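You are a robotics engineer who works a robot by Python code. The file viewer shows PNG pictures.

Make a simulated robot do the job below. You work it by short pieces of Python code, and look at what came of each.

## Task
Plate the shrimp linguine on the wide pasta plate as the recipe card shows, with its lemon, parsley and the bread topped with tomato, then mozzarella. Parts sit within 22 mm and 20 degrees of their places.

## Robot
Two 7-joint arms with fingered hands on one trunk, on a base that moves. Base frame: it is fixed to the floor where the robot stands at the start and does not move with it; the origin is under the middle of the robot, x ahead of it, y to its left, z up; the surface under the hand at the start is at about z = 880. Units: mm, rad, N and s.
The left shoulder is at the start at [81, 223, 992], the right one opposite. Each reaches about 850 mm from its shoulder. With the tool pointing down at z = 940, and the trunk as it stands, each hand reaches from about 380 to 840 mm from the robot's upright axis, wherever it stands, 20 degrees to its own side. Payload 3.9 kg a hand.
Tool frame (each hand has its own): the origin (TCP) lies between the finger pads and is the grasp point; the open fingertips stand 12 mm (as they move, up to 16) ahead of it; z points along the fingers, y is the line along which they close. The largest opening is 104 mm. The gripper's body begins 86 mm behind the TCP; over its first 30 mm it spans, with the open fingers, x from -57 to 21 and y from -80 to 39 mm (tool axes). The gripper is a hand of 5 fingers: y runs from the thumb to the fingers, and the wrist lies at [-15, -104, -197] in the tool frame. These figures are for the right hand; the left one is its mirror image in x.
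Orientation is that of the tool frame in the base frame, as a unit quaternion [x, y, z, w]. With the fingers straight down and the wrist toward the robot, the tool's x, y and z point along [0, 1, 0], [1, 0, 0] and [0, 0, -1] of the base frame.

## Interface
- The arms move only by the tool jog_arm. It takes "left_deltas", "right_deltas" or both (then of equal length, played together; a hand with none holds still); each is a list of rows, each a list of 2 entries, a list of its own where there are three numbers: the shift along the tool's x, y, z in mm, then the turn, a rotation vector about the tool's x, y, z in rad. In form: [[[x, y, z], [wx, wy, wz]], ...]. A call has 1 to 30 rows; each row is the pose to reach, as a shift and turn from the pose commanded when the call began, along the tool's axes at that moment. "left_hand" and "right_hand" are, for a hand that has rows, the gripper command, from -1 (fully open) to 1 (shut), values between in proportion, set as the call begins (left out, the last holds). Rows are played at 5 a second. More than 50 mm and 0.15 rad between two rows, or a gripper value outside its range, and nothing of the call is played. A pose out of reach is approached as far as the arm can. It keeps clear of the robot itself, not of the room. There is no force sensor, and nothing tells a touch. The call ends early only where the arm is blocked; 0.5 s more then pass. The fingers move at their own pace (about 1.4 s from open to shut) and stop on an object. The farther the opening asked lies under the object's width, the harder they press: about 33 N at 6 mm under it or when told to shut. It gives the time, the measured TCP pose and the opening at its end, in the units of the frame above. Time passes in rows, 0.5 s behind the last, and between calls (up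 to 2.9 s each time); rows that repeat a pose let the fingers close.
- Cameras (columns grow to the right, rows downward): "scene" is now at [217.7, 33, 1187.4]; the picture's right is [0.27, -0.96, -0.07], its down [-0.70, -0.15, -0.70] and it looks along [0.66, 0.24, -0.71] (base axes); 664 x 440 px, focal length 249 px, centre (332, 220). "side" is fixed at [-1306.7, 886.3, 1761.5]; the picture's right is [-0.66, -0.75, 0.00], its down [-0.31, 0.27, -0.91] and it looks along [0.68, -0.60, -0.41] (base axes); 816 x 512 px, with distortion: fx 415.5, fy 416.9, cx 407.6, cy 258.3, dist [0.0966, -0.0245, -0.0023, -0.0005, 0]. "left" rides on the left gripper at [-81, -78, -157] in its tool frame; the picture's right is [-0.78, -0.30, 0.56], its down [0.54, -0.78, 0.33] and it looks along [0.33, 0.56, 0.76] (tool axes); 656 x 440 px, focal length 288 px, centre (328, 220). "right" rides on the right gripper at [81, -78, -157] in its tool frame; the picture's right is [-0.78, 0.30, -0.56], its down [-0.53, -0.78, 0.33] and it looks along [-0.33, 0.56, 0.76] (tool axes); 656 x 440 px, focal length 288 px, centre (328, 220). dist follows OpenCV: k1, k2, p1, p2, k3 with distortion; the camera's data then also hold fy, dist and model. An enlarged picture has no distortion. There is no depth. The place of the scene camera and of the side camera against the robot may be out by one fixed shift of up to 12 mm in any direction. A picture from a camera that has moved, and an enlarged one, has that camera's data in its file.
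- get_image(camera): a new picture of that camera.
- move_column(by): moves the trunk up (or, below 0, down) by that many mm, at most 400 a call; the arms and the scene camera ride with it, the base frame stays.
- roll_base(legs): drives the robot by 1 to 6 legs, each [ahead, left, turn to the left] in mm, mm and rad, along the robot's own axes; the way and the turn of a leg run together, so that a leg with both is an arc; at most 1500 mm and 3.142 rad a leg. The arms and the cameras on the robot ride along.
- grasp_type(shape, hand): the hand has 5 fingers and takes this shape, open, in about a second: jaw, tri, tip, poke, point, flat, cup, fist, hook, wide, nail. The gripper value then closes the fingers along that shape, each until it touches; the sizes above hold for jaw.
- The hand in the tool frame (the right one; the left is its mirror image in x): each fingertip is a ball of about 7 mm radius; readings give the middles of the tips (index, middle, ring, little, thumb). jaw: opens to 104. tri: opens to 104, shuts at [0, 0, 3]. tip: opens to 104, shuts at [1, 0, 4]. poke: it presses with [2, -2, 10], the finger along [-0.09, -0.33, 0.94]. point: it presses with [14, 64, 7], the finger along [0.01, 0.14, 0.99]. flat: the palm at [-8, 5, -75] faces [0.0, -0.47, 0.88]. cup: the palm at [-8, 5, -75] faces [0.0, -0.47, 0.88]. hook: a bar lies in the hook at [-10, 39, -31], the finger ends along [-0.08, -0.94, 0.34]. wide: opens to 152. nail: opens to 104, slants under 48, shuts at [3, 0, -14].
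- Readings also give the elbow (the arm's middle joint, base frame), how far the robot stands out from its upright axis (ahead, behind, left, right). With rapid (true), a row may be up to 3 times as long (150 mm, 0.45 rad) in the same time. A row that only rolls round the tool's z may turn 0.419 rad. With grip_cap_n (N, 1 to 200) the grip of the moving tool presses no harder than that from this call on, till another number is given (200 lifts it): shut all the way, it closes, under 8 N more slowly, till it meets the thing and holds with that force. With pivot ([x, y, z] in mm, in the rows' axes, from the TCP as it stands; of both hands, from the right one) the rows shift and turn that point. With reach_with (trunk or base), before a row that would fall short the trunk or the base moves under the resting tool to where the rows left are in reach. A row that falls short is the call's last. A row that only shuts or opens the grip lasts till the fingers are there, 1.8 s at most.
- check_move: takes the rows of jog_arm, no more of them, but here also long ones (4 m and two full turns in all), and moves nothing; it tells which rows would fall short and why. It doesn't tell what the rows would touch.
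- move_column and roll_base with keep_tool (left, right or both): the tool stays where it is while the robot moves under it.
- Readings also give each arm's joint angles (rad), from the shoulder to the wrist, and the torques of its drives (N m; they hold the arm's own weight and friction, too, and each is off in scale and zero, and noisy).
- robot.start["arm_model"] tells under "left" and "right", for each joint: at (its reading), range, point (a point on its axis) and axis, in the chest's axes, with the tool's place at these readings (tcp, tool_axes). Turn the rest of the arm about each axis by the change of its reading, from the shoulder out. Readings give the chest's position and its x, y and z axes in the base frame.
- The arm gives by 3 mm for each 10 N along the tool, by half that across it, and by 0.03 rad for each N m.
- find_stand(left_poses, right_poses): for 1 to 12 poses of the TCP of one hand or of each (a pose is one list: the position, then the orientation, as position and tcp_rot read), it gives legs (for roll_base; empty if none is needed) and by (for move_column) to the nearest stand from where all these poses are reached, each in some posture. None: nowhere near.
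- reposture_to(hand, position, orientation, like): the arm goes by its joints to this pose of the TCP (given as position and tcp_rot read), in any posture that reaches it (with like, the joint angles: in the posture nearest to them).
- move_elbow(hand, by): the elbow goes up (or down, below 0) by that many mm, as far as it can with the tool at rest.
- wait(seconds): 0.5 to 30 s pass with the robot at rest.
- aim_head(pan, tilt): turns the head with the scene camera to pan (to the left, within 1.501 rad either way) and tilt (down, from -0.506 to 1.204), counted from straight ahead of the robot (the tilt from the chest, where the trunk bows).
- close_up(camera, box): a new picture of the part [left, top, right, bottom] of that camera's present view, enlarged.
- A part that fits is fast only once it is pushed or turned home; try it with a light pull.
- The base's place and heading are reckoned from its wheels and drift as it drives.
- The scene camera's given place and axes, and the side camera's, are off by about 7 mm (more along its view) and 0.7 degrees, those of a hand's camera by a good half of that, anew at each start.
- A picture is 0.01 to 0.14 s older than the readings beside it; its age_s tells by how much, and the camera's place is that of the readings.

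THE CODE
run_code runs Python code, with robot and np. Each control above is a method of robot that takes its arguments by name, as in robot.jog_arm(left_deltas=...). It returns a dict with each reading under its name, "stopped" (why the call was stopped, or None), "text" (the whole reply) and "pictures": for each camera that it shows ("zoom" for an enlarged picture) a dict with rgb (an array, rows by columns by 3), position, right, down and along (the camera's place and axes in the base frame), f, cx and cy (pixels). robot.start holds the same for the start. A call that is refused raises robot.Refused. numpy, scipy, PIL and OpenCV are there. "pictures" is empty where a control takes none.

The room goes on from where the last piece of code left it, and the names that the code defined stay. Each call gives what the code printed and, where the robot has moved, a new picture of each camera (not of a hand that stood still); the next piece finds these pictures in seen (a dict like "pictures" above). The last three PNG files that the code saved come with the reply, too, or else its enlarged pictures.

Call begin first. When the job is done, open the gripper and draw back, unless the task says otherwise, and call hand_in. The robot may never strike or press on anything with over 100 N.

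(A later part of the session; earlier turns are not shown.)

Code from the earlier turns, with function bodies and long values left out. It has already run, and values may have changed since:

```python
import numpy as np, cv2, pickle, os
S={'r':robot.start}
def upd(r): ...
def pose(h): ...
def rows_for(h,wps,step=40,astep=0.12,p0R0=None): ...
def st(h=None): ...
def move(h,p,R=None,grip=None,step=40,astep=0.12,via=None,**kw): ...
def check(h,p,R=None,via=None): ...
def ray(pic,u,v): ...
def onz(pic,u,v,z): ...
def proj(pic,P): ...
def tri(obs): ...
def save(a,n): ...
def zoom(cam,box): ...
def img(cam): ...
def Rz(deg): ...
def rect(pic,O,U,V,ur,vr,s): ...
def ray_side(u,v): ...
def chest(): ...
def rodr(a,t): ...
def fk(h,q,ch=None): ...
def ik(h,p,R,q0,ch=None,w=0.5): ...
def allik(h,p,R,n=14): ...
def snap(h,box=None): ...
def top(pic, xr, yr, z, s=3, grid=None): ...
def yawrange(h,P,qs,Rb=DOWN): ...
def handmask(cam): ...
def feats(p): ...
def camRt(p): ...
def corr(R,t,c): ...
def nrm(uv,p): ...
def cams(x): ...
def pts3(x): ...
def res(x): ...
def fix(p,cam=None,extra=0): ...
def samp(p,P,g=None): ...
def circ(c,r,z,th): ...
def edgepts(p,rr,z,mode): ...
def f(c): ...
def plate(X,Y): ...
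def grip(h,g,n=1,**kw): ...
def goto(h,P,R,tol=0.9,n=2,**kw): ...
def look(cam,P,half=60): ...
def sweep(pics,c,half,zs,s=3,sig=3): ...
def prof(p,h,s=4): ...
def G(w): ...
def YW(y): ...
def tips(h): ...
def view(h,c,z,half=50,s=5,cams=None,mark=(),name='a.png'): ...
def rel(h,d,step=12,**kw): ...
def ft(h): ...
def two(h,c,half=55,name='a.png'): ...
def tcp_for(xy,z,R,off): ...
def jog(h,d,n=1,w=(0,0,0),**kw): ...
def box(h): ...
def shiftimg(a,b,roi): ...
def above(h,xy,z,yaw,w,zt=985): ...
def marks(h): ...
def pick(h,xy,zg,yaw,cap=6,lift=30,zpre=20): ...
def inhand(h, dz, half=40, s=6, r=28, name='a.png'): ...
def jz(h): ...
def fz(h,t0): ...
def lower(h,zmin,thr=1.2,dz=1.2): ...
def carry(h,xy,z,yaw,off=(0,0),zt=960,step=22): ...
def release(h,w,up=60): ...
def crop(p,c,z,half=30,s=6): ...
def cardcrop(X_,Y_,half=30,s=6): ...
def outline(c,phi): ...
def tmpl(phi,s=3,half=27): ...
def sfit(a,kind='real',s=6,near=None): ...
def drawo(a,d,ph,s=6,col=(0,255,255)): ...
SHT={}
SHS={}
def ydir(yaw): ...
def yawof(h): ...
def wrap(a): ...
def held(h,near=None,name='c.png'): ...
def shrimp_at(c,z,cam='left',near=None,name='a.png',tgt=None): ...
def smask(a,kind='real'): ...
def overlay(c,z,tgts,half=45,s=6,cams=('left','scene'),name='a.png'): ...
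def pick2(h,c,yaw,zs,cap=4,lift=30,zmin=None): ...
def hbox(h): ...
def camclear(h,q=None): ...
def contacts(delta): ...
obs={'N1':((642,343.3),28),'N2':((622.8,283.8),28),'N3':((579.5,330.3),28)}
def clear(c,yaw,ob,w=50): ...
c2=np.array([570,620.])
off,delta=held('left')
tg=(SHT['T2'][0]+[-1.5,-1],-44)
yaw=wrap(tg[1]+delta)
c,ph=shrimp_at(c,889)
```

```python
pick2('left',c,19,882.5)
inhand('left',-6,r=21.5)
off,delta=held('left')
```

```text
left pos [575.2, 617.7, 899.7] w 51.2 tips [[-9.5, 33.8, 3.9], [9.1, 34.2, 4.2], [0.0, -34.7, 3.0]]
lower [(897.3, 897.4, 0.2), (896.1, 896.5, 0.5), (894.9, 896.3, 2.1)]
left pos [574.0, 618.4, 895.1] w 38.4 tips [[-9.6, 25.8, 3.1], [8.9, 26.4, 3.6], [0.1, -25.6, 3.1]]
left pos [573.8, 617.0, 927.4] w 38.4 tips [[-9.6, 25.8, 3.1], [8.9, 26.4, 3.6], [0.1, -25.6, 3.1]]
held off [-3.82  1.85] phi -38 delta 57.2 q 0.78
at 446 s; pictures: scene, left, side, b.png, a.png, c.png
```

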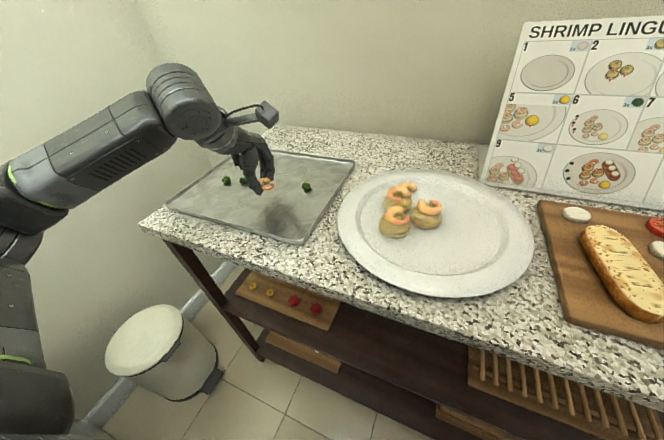

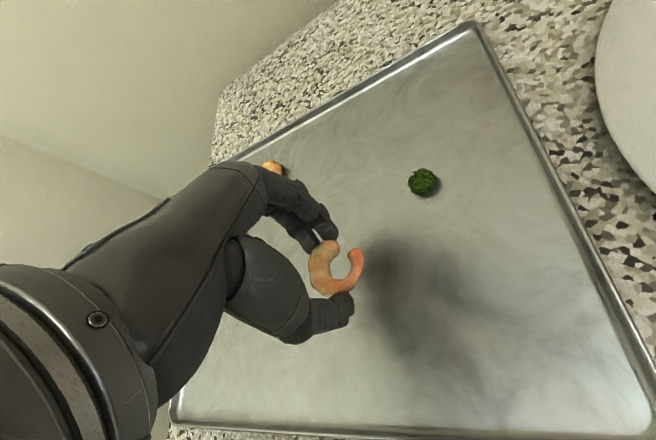

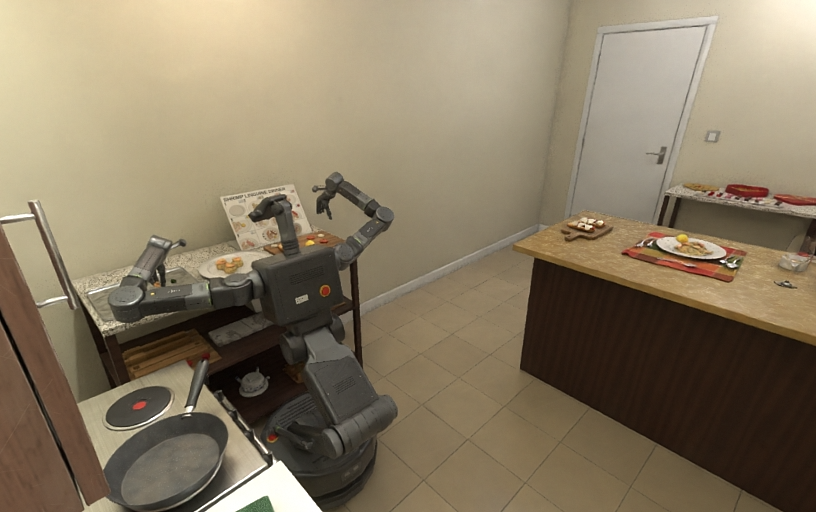

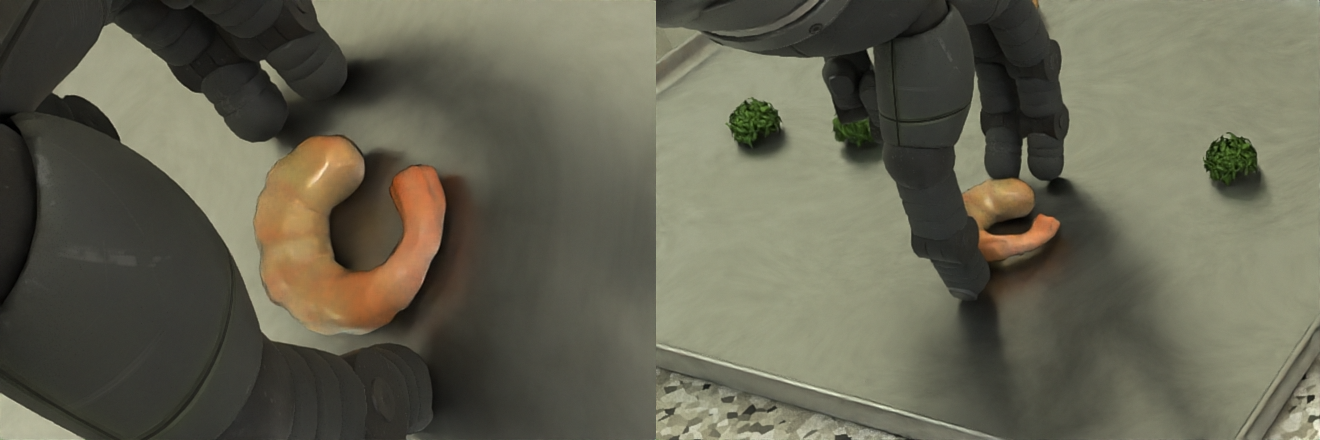

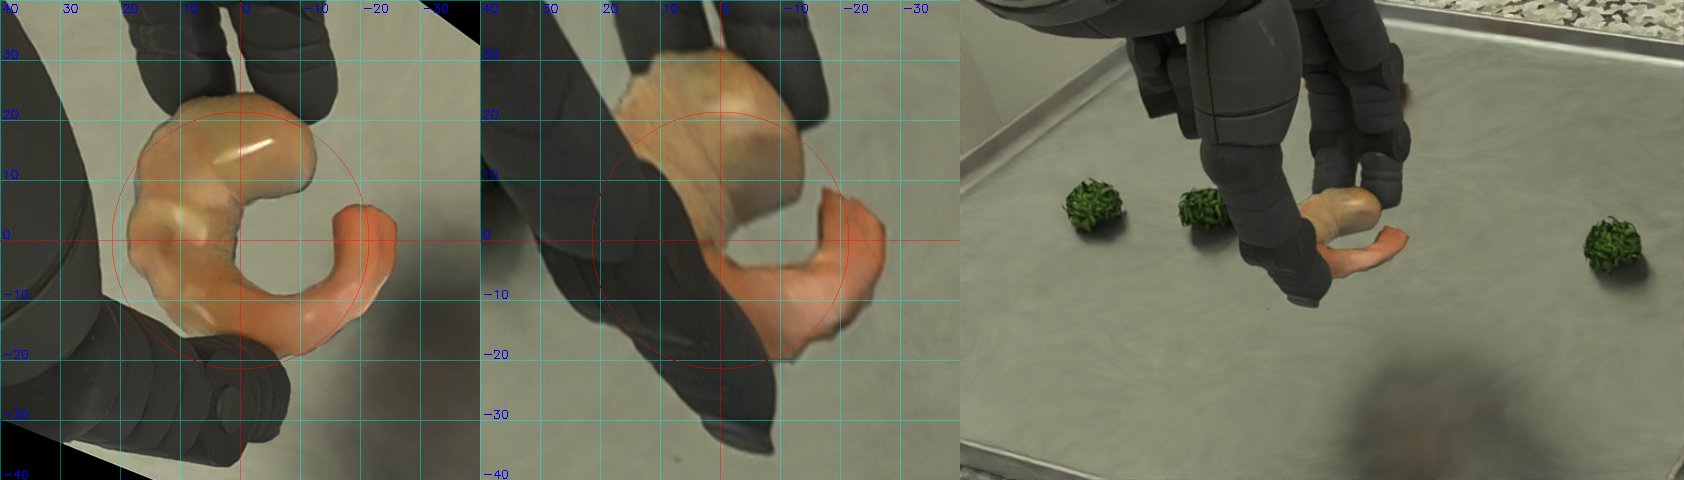

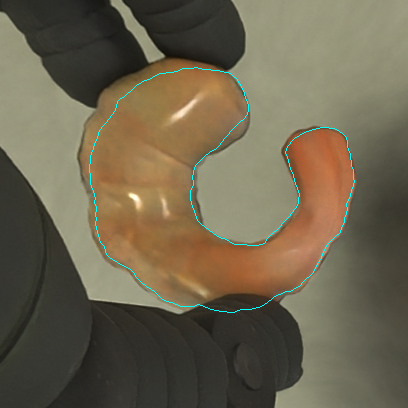

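```python
stg=np.array([570,226.]);yaw=wrap(-44+delta)
print(clear(tcp_for(stg,0,YW(yaw),off)[:2],yaw,obs.values()))
carry('left',stg,935,yaw,off,zt=972)
goto('left',tcp_for(stg,905,YW(yaw),off),YW(yaw),step=7,tol=1.2);ft('left')
lower('left',896,thr=1.0,dz=1.0)
two('left',np.r_[stg,895],50,name='b.png');
jog('left',[0,0,-0.7])
release('left',52,60);upd(robot.wait(seconds=0.5))
c,ph=shrimp_at(stg,892,near=-44)
print(S['r']['trunk travel left (down, up)'])
```

```text
[np.float64(11.1), np.float64(24.7), np.float64(70.3), np.float64(74.9)]
left pos [569.6, 228.3, 934.5] w 36.0 tips [[-9.6, 25.8, 3.1], [9.2, 26.1, 3.9], [-0.5, -25.6, 3.0]]
left pos [567.1, 229.5, 903.9] w 36.0 tips [[-9.6, 25.8, 3.1], [9.2, 26.1, 3.9], [-0.5, -25.6, 3.0]]
lower [(901.9, 902.2, 0.1), (900.9, 902.2, -0.1), (899.9, 901.9, -0.1), (898.9, 899.8, -0.1), (897.9, 898.5, 1.1)]
left pos [567.6, 230.4, 900.5] w 52.1 tips [[-8.8, 33.1, 3.7], [7.8, 34.0, 4.0], [0.3, -34.4, 3.2]]
shrimp [570.67 225.67] -44 0.89
[-142.0, 249.0]
at 464 s; pictures: scene, left, side, b.png, a.png
```

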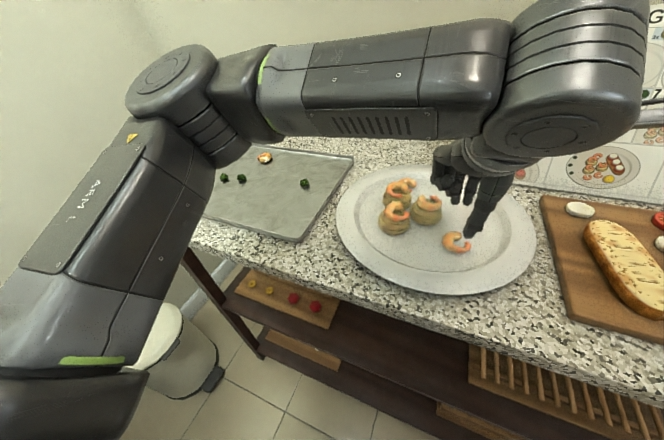

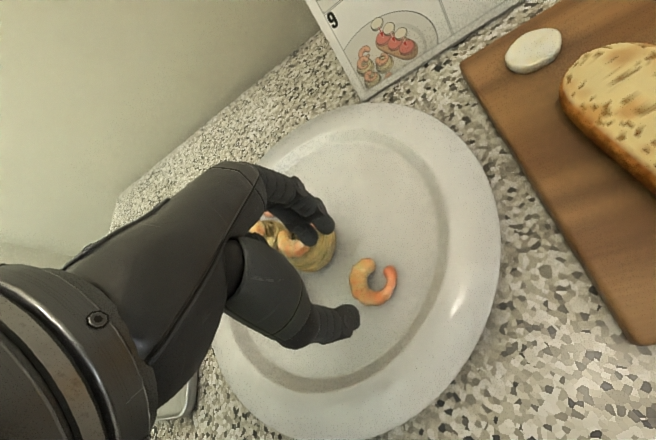

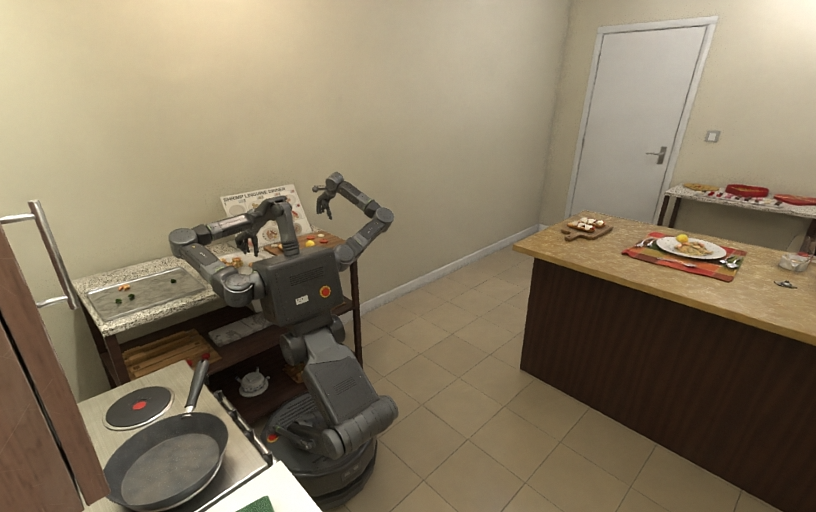

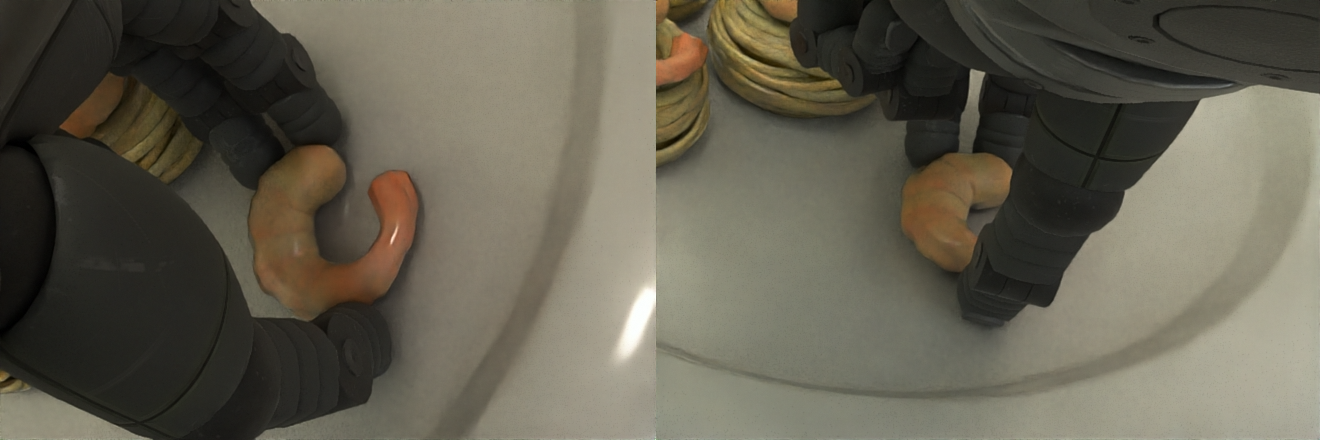

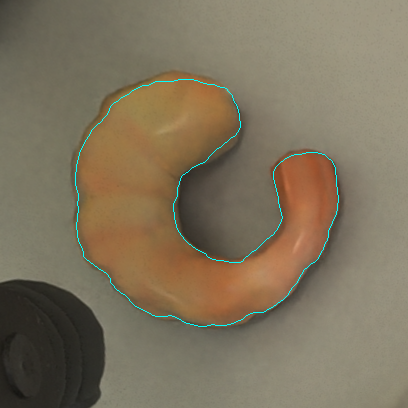

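```python
h='left'
goto(h,np.r_[c,950],YW(-32),grip=G(52));c,ph=shrimp_at(c,892,near=-44)
goto(h,np.r_[c,920],YW(-32),step=12,n=1);goto(h,np.r_[c,903],YW(-32),step=7,tol=1.0);ft(h)
lower(h,896,thr=1.0,dz=1.0);jog(h,[0,0,-1.0])
grip(h,1,3,grip_cap_n=2.5);grip(h,1,2);ft(h)
inhand('left',-6,r=21.5)
off,delta=held('left',near=-44)
```

```text
shrimp [570.67 227.  ] -44 0.84
left pos [570.6, 227.1, 903.1] w 51.9 tips [[-8.3, 33.2, 4.7], [8.3, 32.9, 3.5], [0.3, -34.4, 3.2]]
lower [(901.1, 901.3, -0.1), (900.1, 900.2, -0.2), (899.1, 900.3, 0.2), (898.1, 900.0, 1.9)]
left pos [572.2, 225.5, 898.7] w 34.2 tips [[-9.2, 23.7, 3.9], [8.9, 24.9, 3.8], [0.1, -26.1, 2.8]]
held off [0.21 2.23] phi -46 delta 14.1 q 0.63
at 475 s; pictures: scene, left, side, a.png, c.png
```

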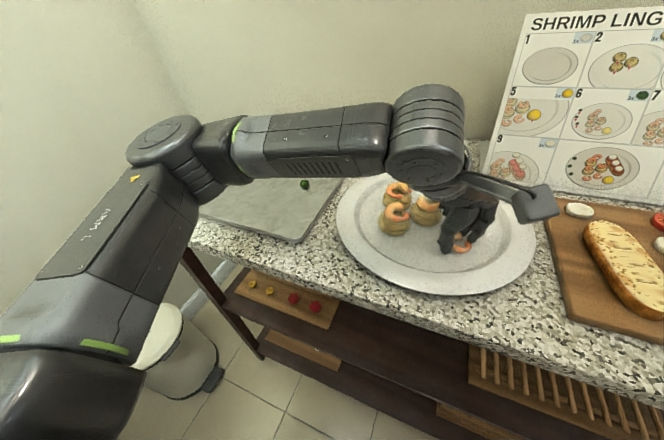

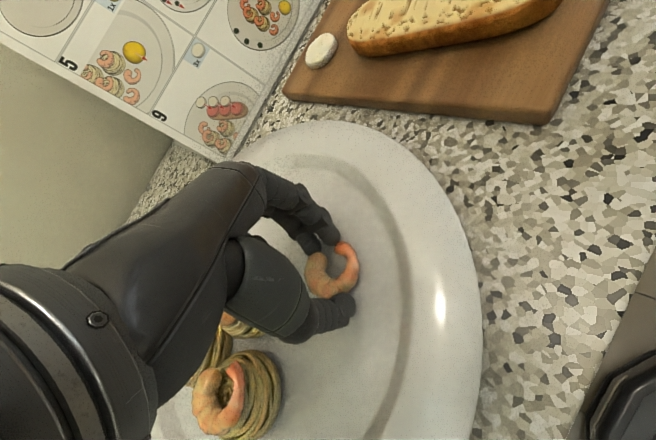

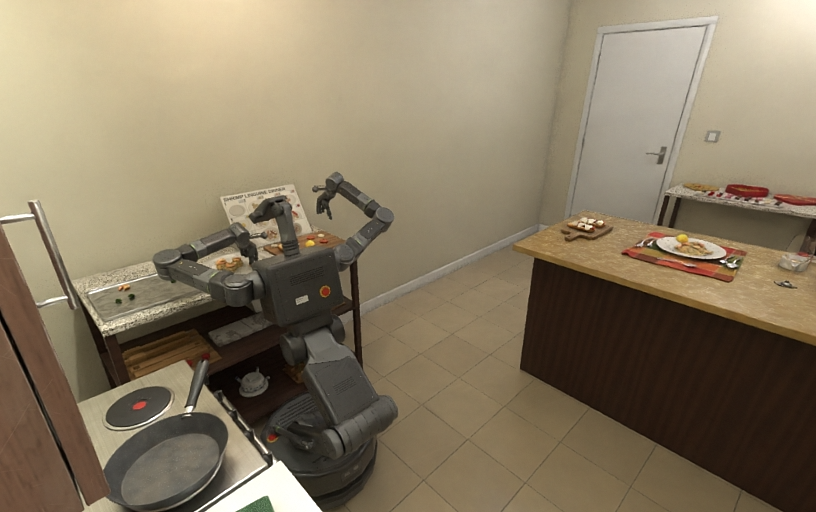

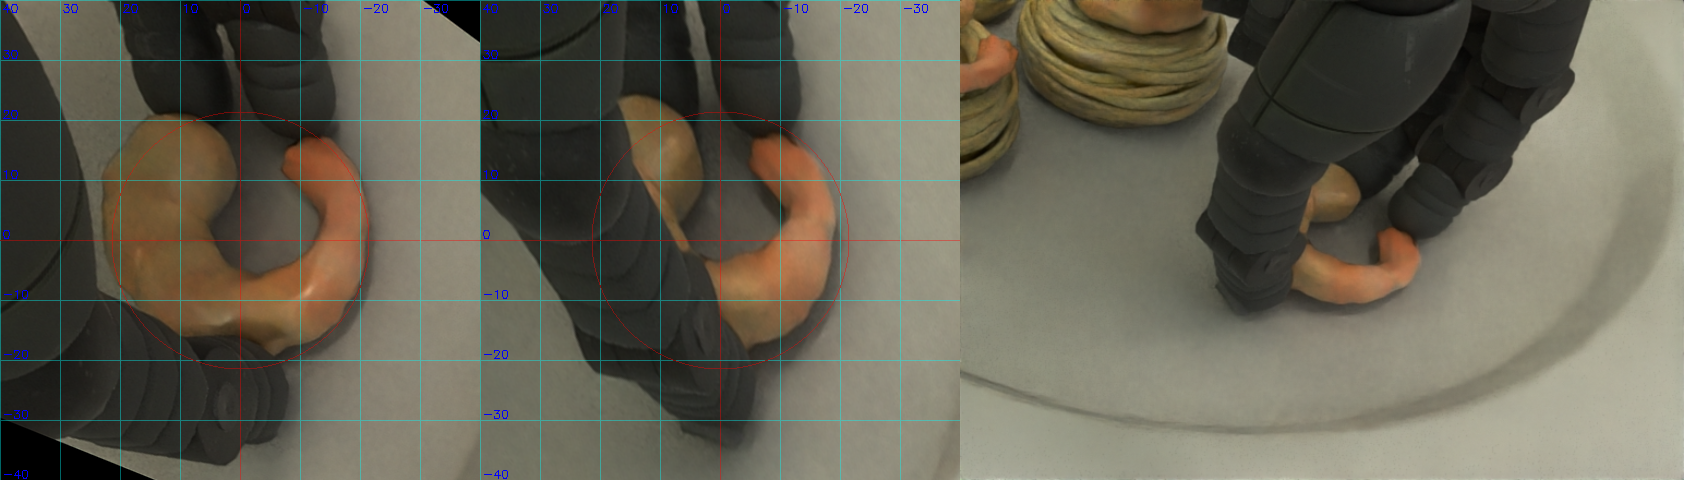

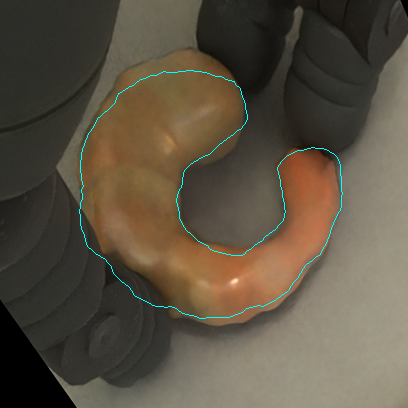

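```python
tg=(np.array([562,270.]),-45);yaw=-33
P=tcp_for(tg[0],900.5,YW(yaw),off);print(P,clear(P[:2],yaw,obs.values(),w=45))
jog(h,[0,0,-1.5])
p,_=pose(h);move(h,np.r_[P[:2],p[2]],YW(yaw),step=6);ft(h)
jog(h,[0,0,1.2]);ft(h)
two('left',np.r_[tg[0]+[15,0],900],55,name='b.png');
```

```text
[560.02 271.04 900.5 ] [np.float64(3.9), np.float64(20.8), np.float64(25.0), np.float64(25.7)]
left pos [559.7, 270.7, 902.7] w 34.2 tips [[-9.3, 21.6, 4.4], [8.9, 24.9, 3.8], [0.1, -26.1, 2.8]]
left pos [560.5, 270.0, 901.7] w 34.2 tips [[-9.3, 21.6, 4.4], [8.9, 24.9, 3.8], [0.1, -26.1, 2.8]]
at 479 s; pictures: scene, left, side, b.png
```

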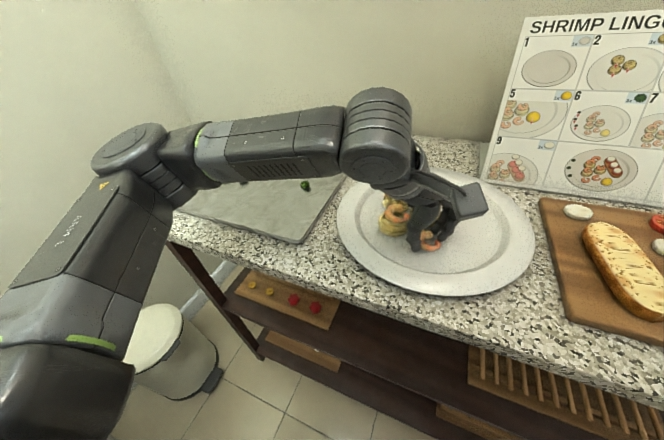

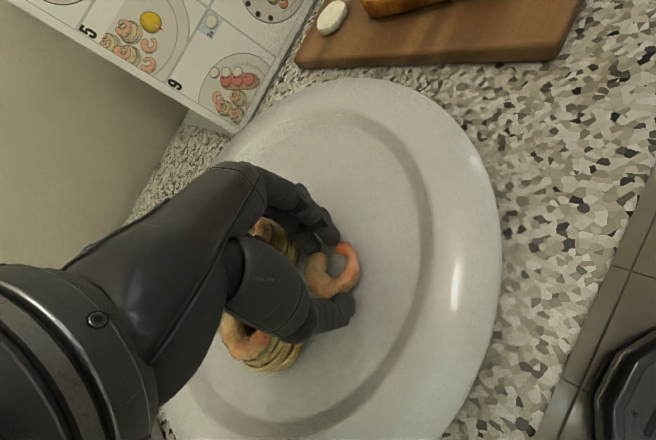

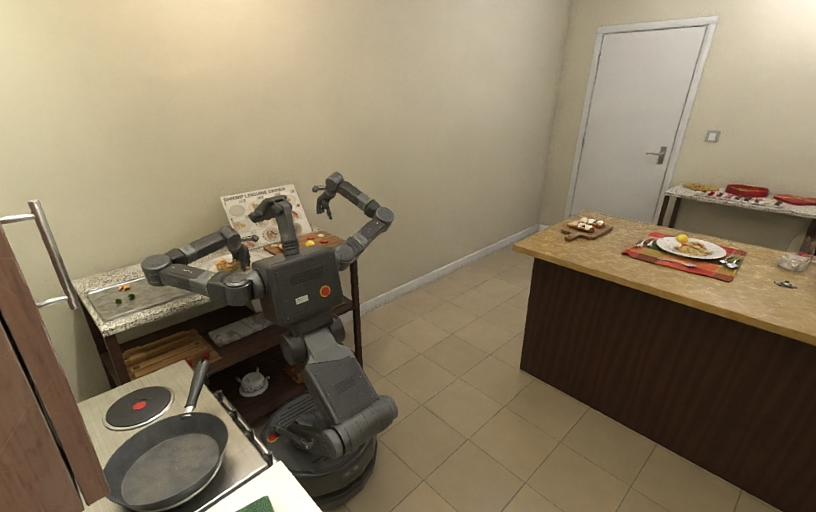

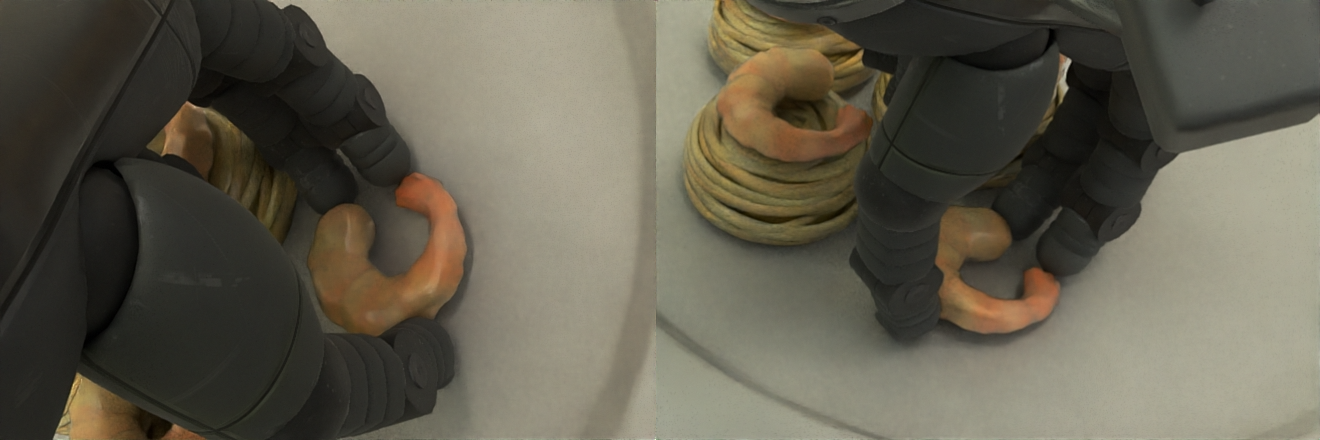

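```python
jog(h,[0,0,1.5])
release('left',44,75);upd(robot.wait(seconds=0.5))
cT2,ph=shrimp_at(tg[0],892,near=-44,name='b.png',tgt=SHT['T2'])
save(top(look('left',(600,305,910),85),(520,700),(220,400),920,4,20),'c.png')
above('left',SHS['D'][0],950,8,54,zt=985);print(camclear('left'))
c,ph=shrimp_at(SHS['D'][0],889)
for y in(-112,-108,-104,-100): print('T3',y,clear(SHT['T3'][0]+[-2,0],y,list(obs.values())+[(cT2,22)],w=46))
```

```text
left pos [560.2, 271.0, 899.2] w 42.5 tips [[-9.2, 27.0, 4.3], [7.9, 29.3, 3.8], [0.1, -29.4, 2.9]]
shrimp [560.   269.67] -44 0.88
left pos [708.0, 722.5, 948.0] w 52.6 tips [[-9.3, 34.2, 3.8], [8.6, 33.7, 4.1], [-0.3, -35.3, 3.4]]
107.39943031191939
shrimp [706.67 722.  ] 140 0.79
T3 -112 [np.float64(6.4), np.float64(24.4), np.float64(3.5), np.float64(2.2)]
T3 -108 [np.float64(4.3), np.float64(22.3), np.float64(5.7), np.float64(4.8)]
T3 -104 [np.float64(2.3), np.float64(20.2), np.float64(7.9), np.float64(7.3)]
T3 -100 [np.float64(0.3), np.float64(18.1), np.float64(10.0), np.float64(9.9)]
at 489 s; pictures: scene, left, side, b.png, c.png, a.png
```

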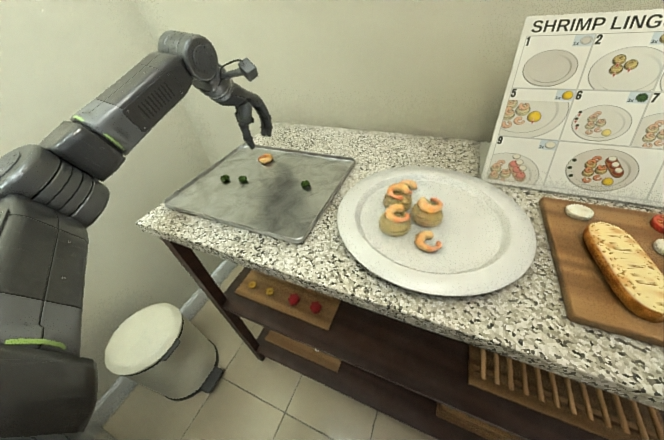

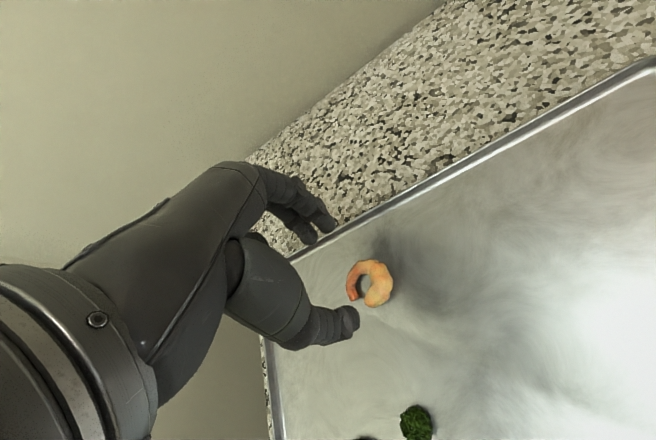

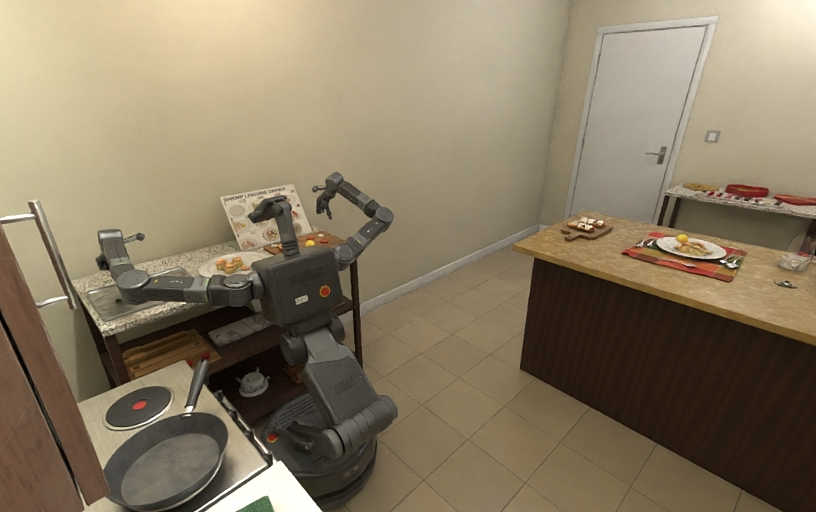

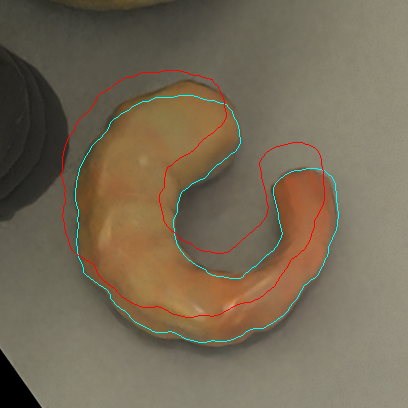

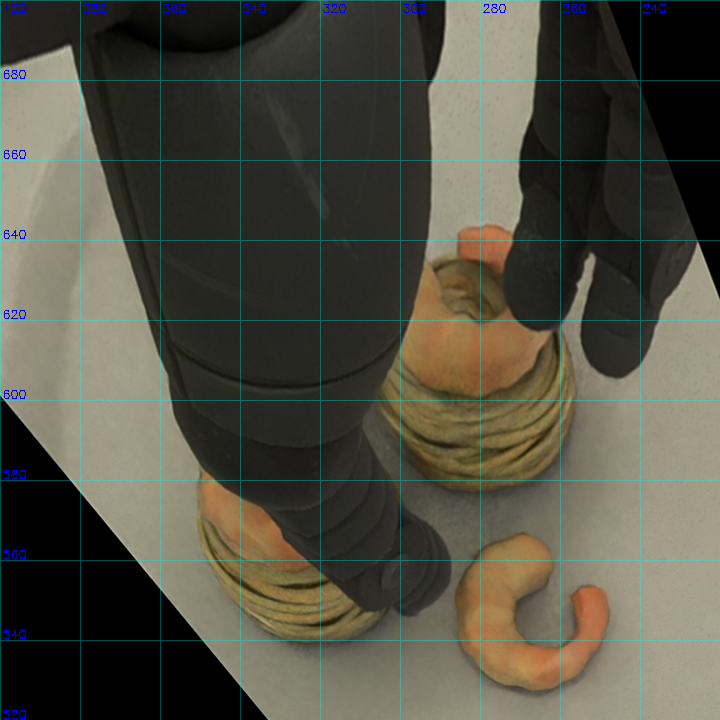

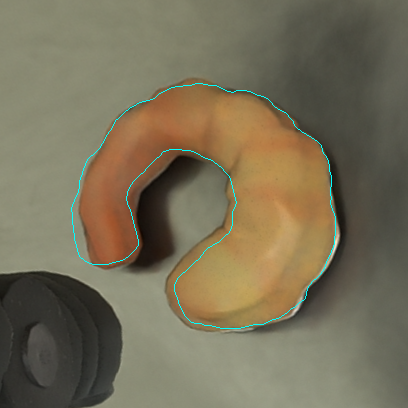

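```python
c=np.array([707,722.])
pick2('left',c,8,882.5)
inhand('left',-6,r=21.5)
off,delta=held('left')
tg=(SHT['T3'][0]+[-2,0.5],26);yaw=wrap(tg[1]+delta);P=tcp_for(tg[0],899,YW(yaw),off);print(yaw,clear(P[:2],yaw,list(obs.values())+[(cT2,22)],w=46))
check('left',P,YW(yaw),via=[(np.r_[c,970],YW(8)),(np.r_[560,420,970],YW(-60)),(np.r_[P[:2],970],YW(yaw))]);
```

```text
left pos [707.1, 723.7, 898.8] w 52.6 tips [[-9.3, 34.2, 3.8], [8.6, 33.7, 4.1], [-0.3, -35.3, 3.4]]
lower [(896.4, 899.2, -0.1), (895.2, 896.3, -0.1), (894.0, 896.0, 1.5)]
left pos [707.8, 722.7, 896.5] w 34.8 tips [[-9.4, 24.2, 3.9], [9.3, 23.1, 4.3], [-0.3, -27.1, 2.3]]
left pos [706.8, 724.2, 925.7] w 35.2 tips [[-9.4, 24.2, 3.9], [9.3, 23.1, 4.3], [-0.3, -27.1, 2.3]]
held off [-2.5  -1.36] phi 142 delta -134.1 q 0.72
-108.13476939660131 [np.float64(2.0), np.float64(20.0), np.float64(3.3), np.float64(2.3)]
every row is in reach
left fingertips at the last pose, as now bent (base frame): [[517.0, 288.0, 894.0], [535.0, 284.0, 894.0], [559.0, 307.0, 958.0], [570.0, 304.0, 965.0], [542.0, 334.0, 895.0]]
at 498 s; pictures: scene, left, side, b.png, a.png, c.png
```

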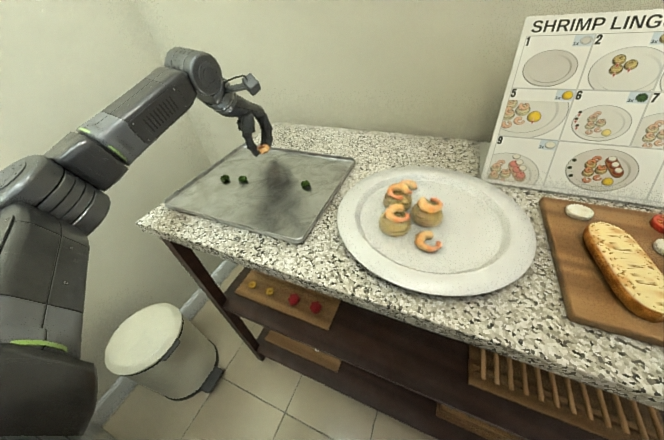

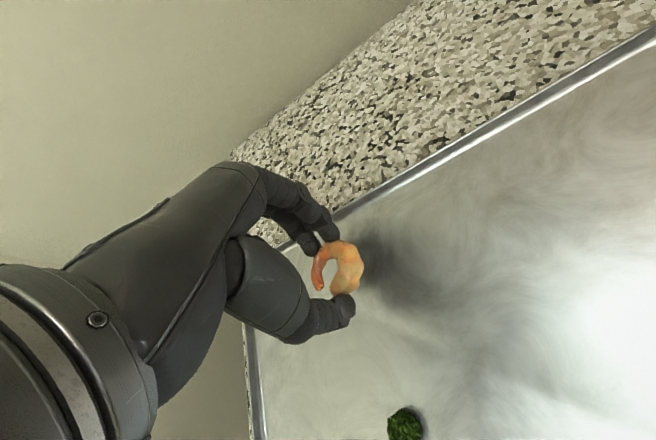

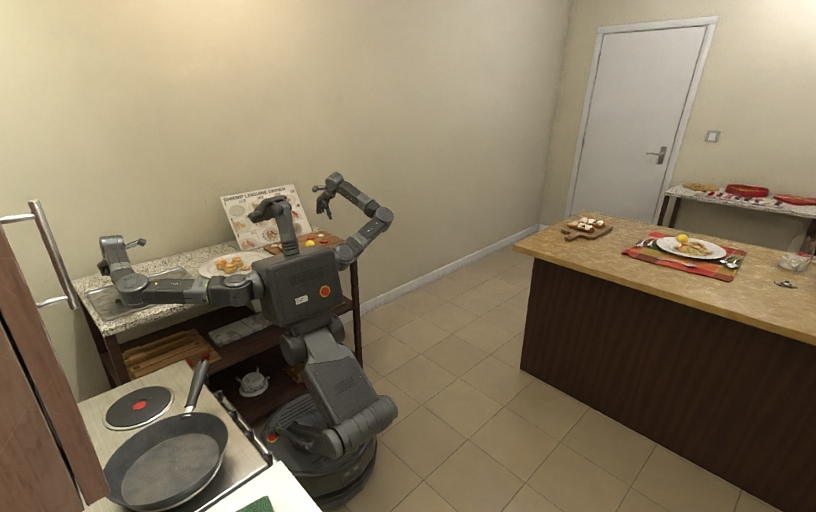

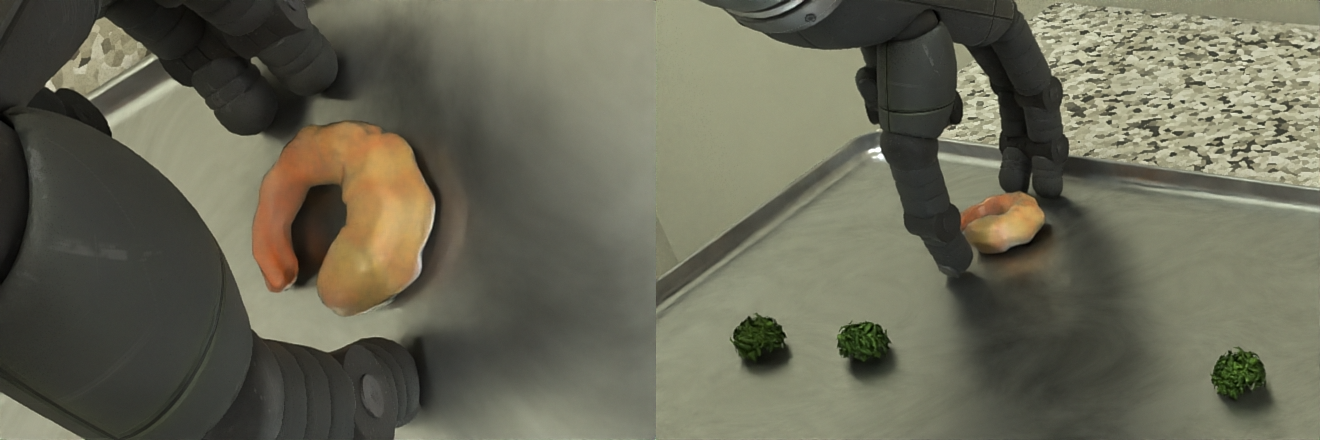

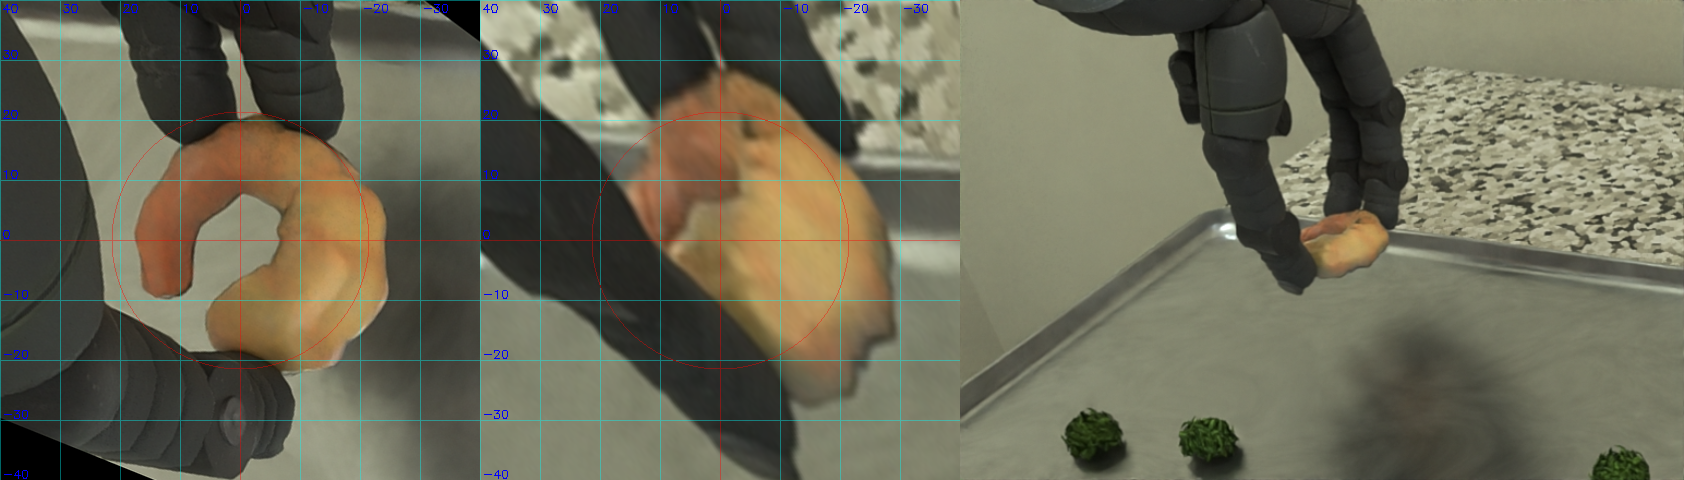

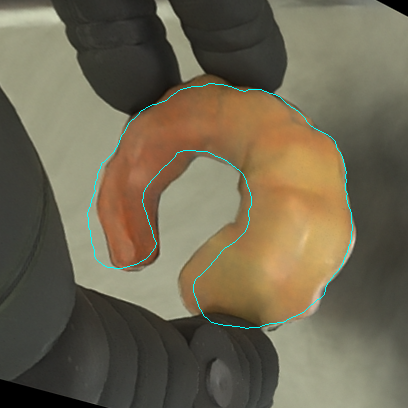

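```python
tg=(np.array([526.8,312.6]),27);yaw=-107
h0=hbox('left')
p,R=pose('left')
move('left',np.r_[570,430,972],YW(-45),via=[(np.r_[p[:2],972],R)],step=22,astep=0.1)
carry('left',tg[0],945,yaw,off,zt=972);print(camclear('left'))
h1=hbox('left');save(np.hstack([h0,h1]),'c.png')
T=tips('left');print(T)
view('left',tg[0]+[20,0],895,60,mark=[(*tg[0],21.5)]+marks('left'));
```

```text
left pos [529.4, 309.8, 943.5] w 33.9 tips [[-8.0, 24.4, 5.8], [9.3, 23.1, 4.3], [-1.2, -26.6, 2.8]]
79.93165397650856
[[ 514.7   288.8   937.52]
 [ 531.63  285.03  939.01]
 [ 554.44  306.32 1006.6 ]
 [ 565.59  305.53 1010.61]
 [ 535.94  335.63  940.91]]
at 508 s; pictures: scene, left, side, c.png, a.png
```

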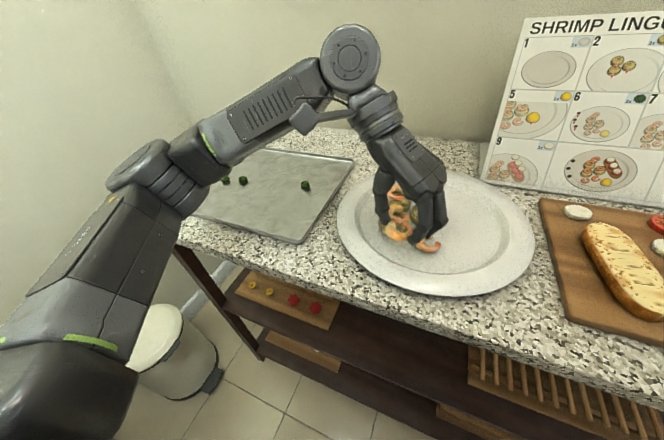

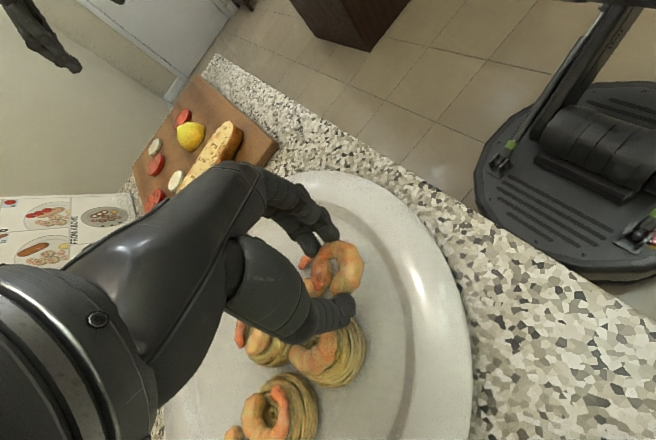

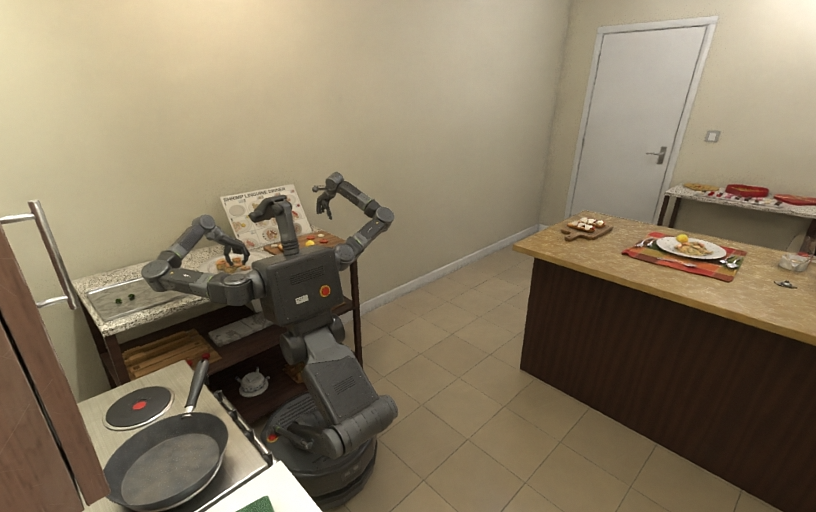

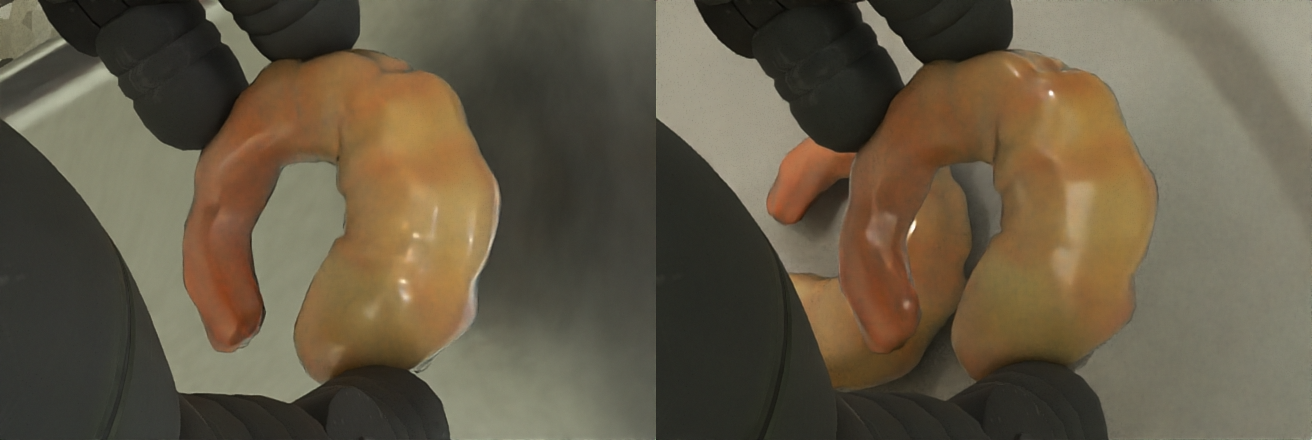

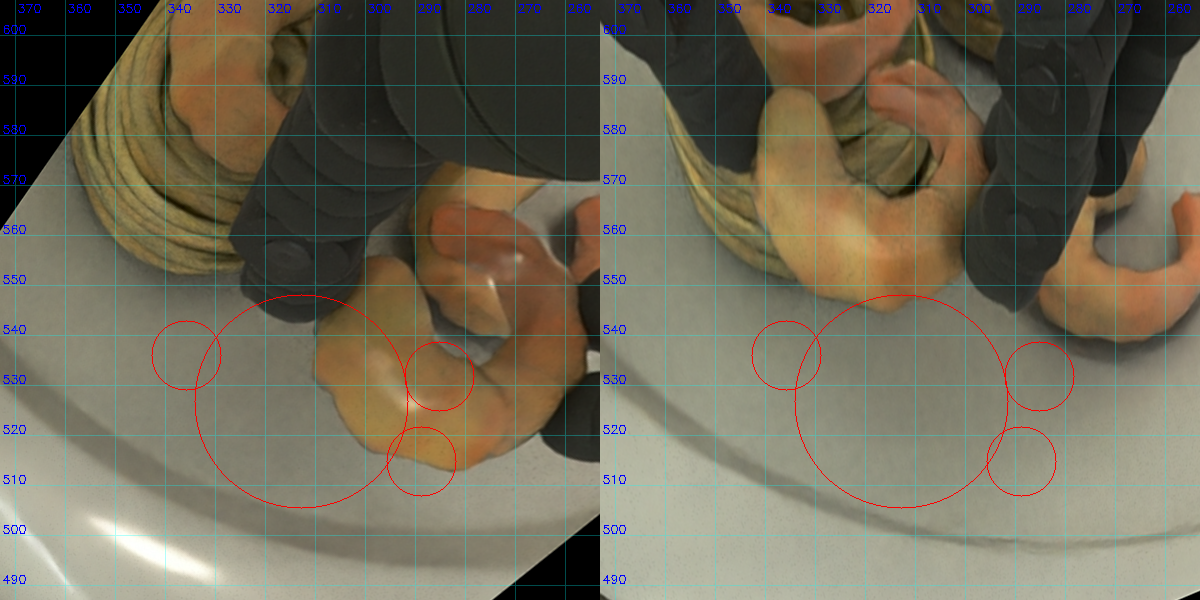

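```python
P=tcp_for(tg[0]+[0,1],905,YW(yaw),off)
goto('left',P+[0,0,18],YW(yaw),step=7,tol=1.2)
goto('left',P,YW(yaw),step=6,tol=1.2);ft('left')
lower('left',896,thr=1.0,dz=1.0)
two('left',np.r_[tg[0],895],55,name='b.png');
```

```text
left pos [528.5, 311.8, 905.6] w 32.6 tips [[-9.3, 23.4, 3.9], [9.3, 23.1, 4.3], [0.3, -27.3, 3.4]]
lower [(903.6, 903.0, -0.2), (902.6, 902.3, -0.0), (901.6, 901.2, 0.1), (900.6, 899.3, 0.3), (899.6, 899.0, 2.5)]
at 514 s; pictures: scene, left, side, b.png
```

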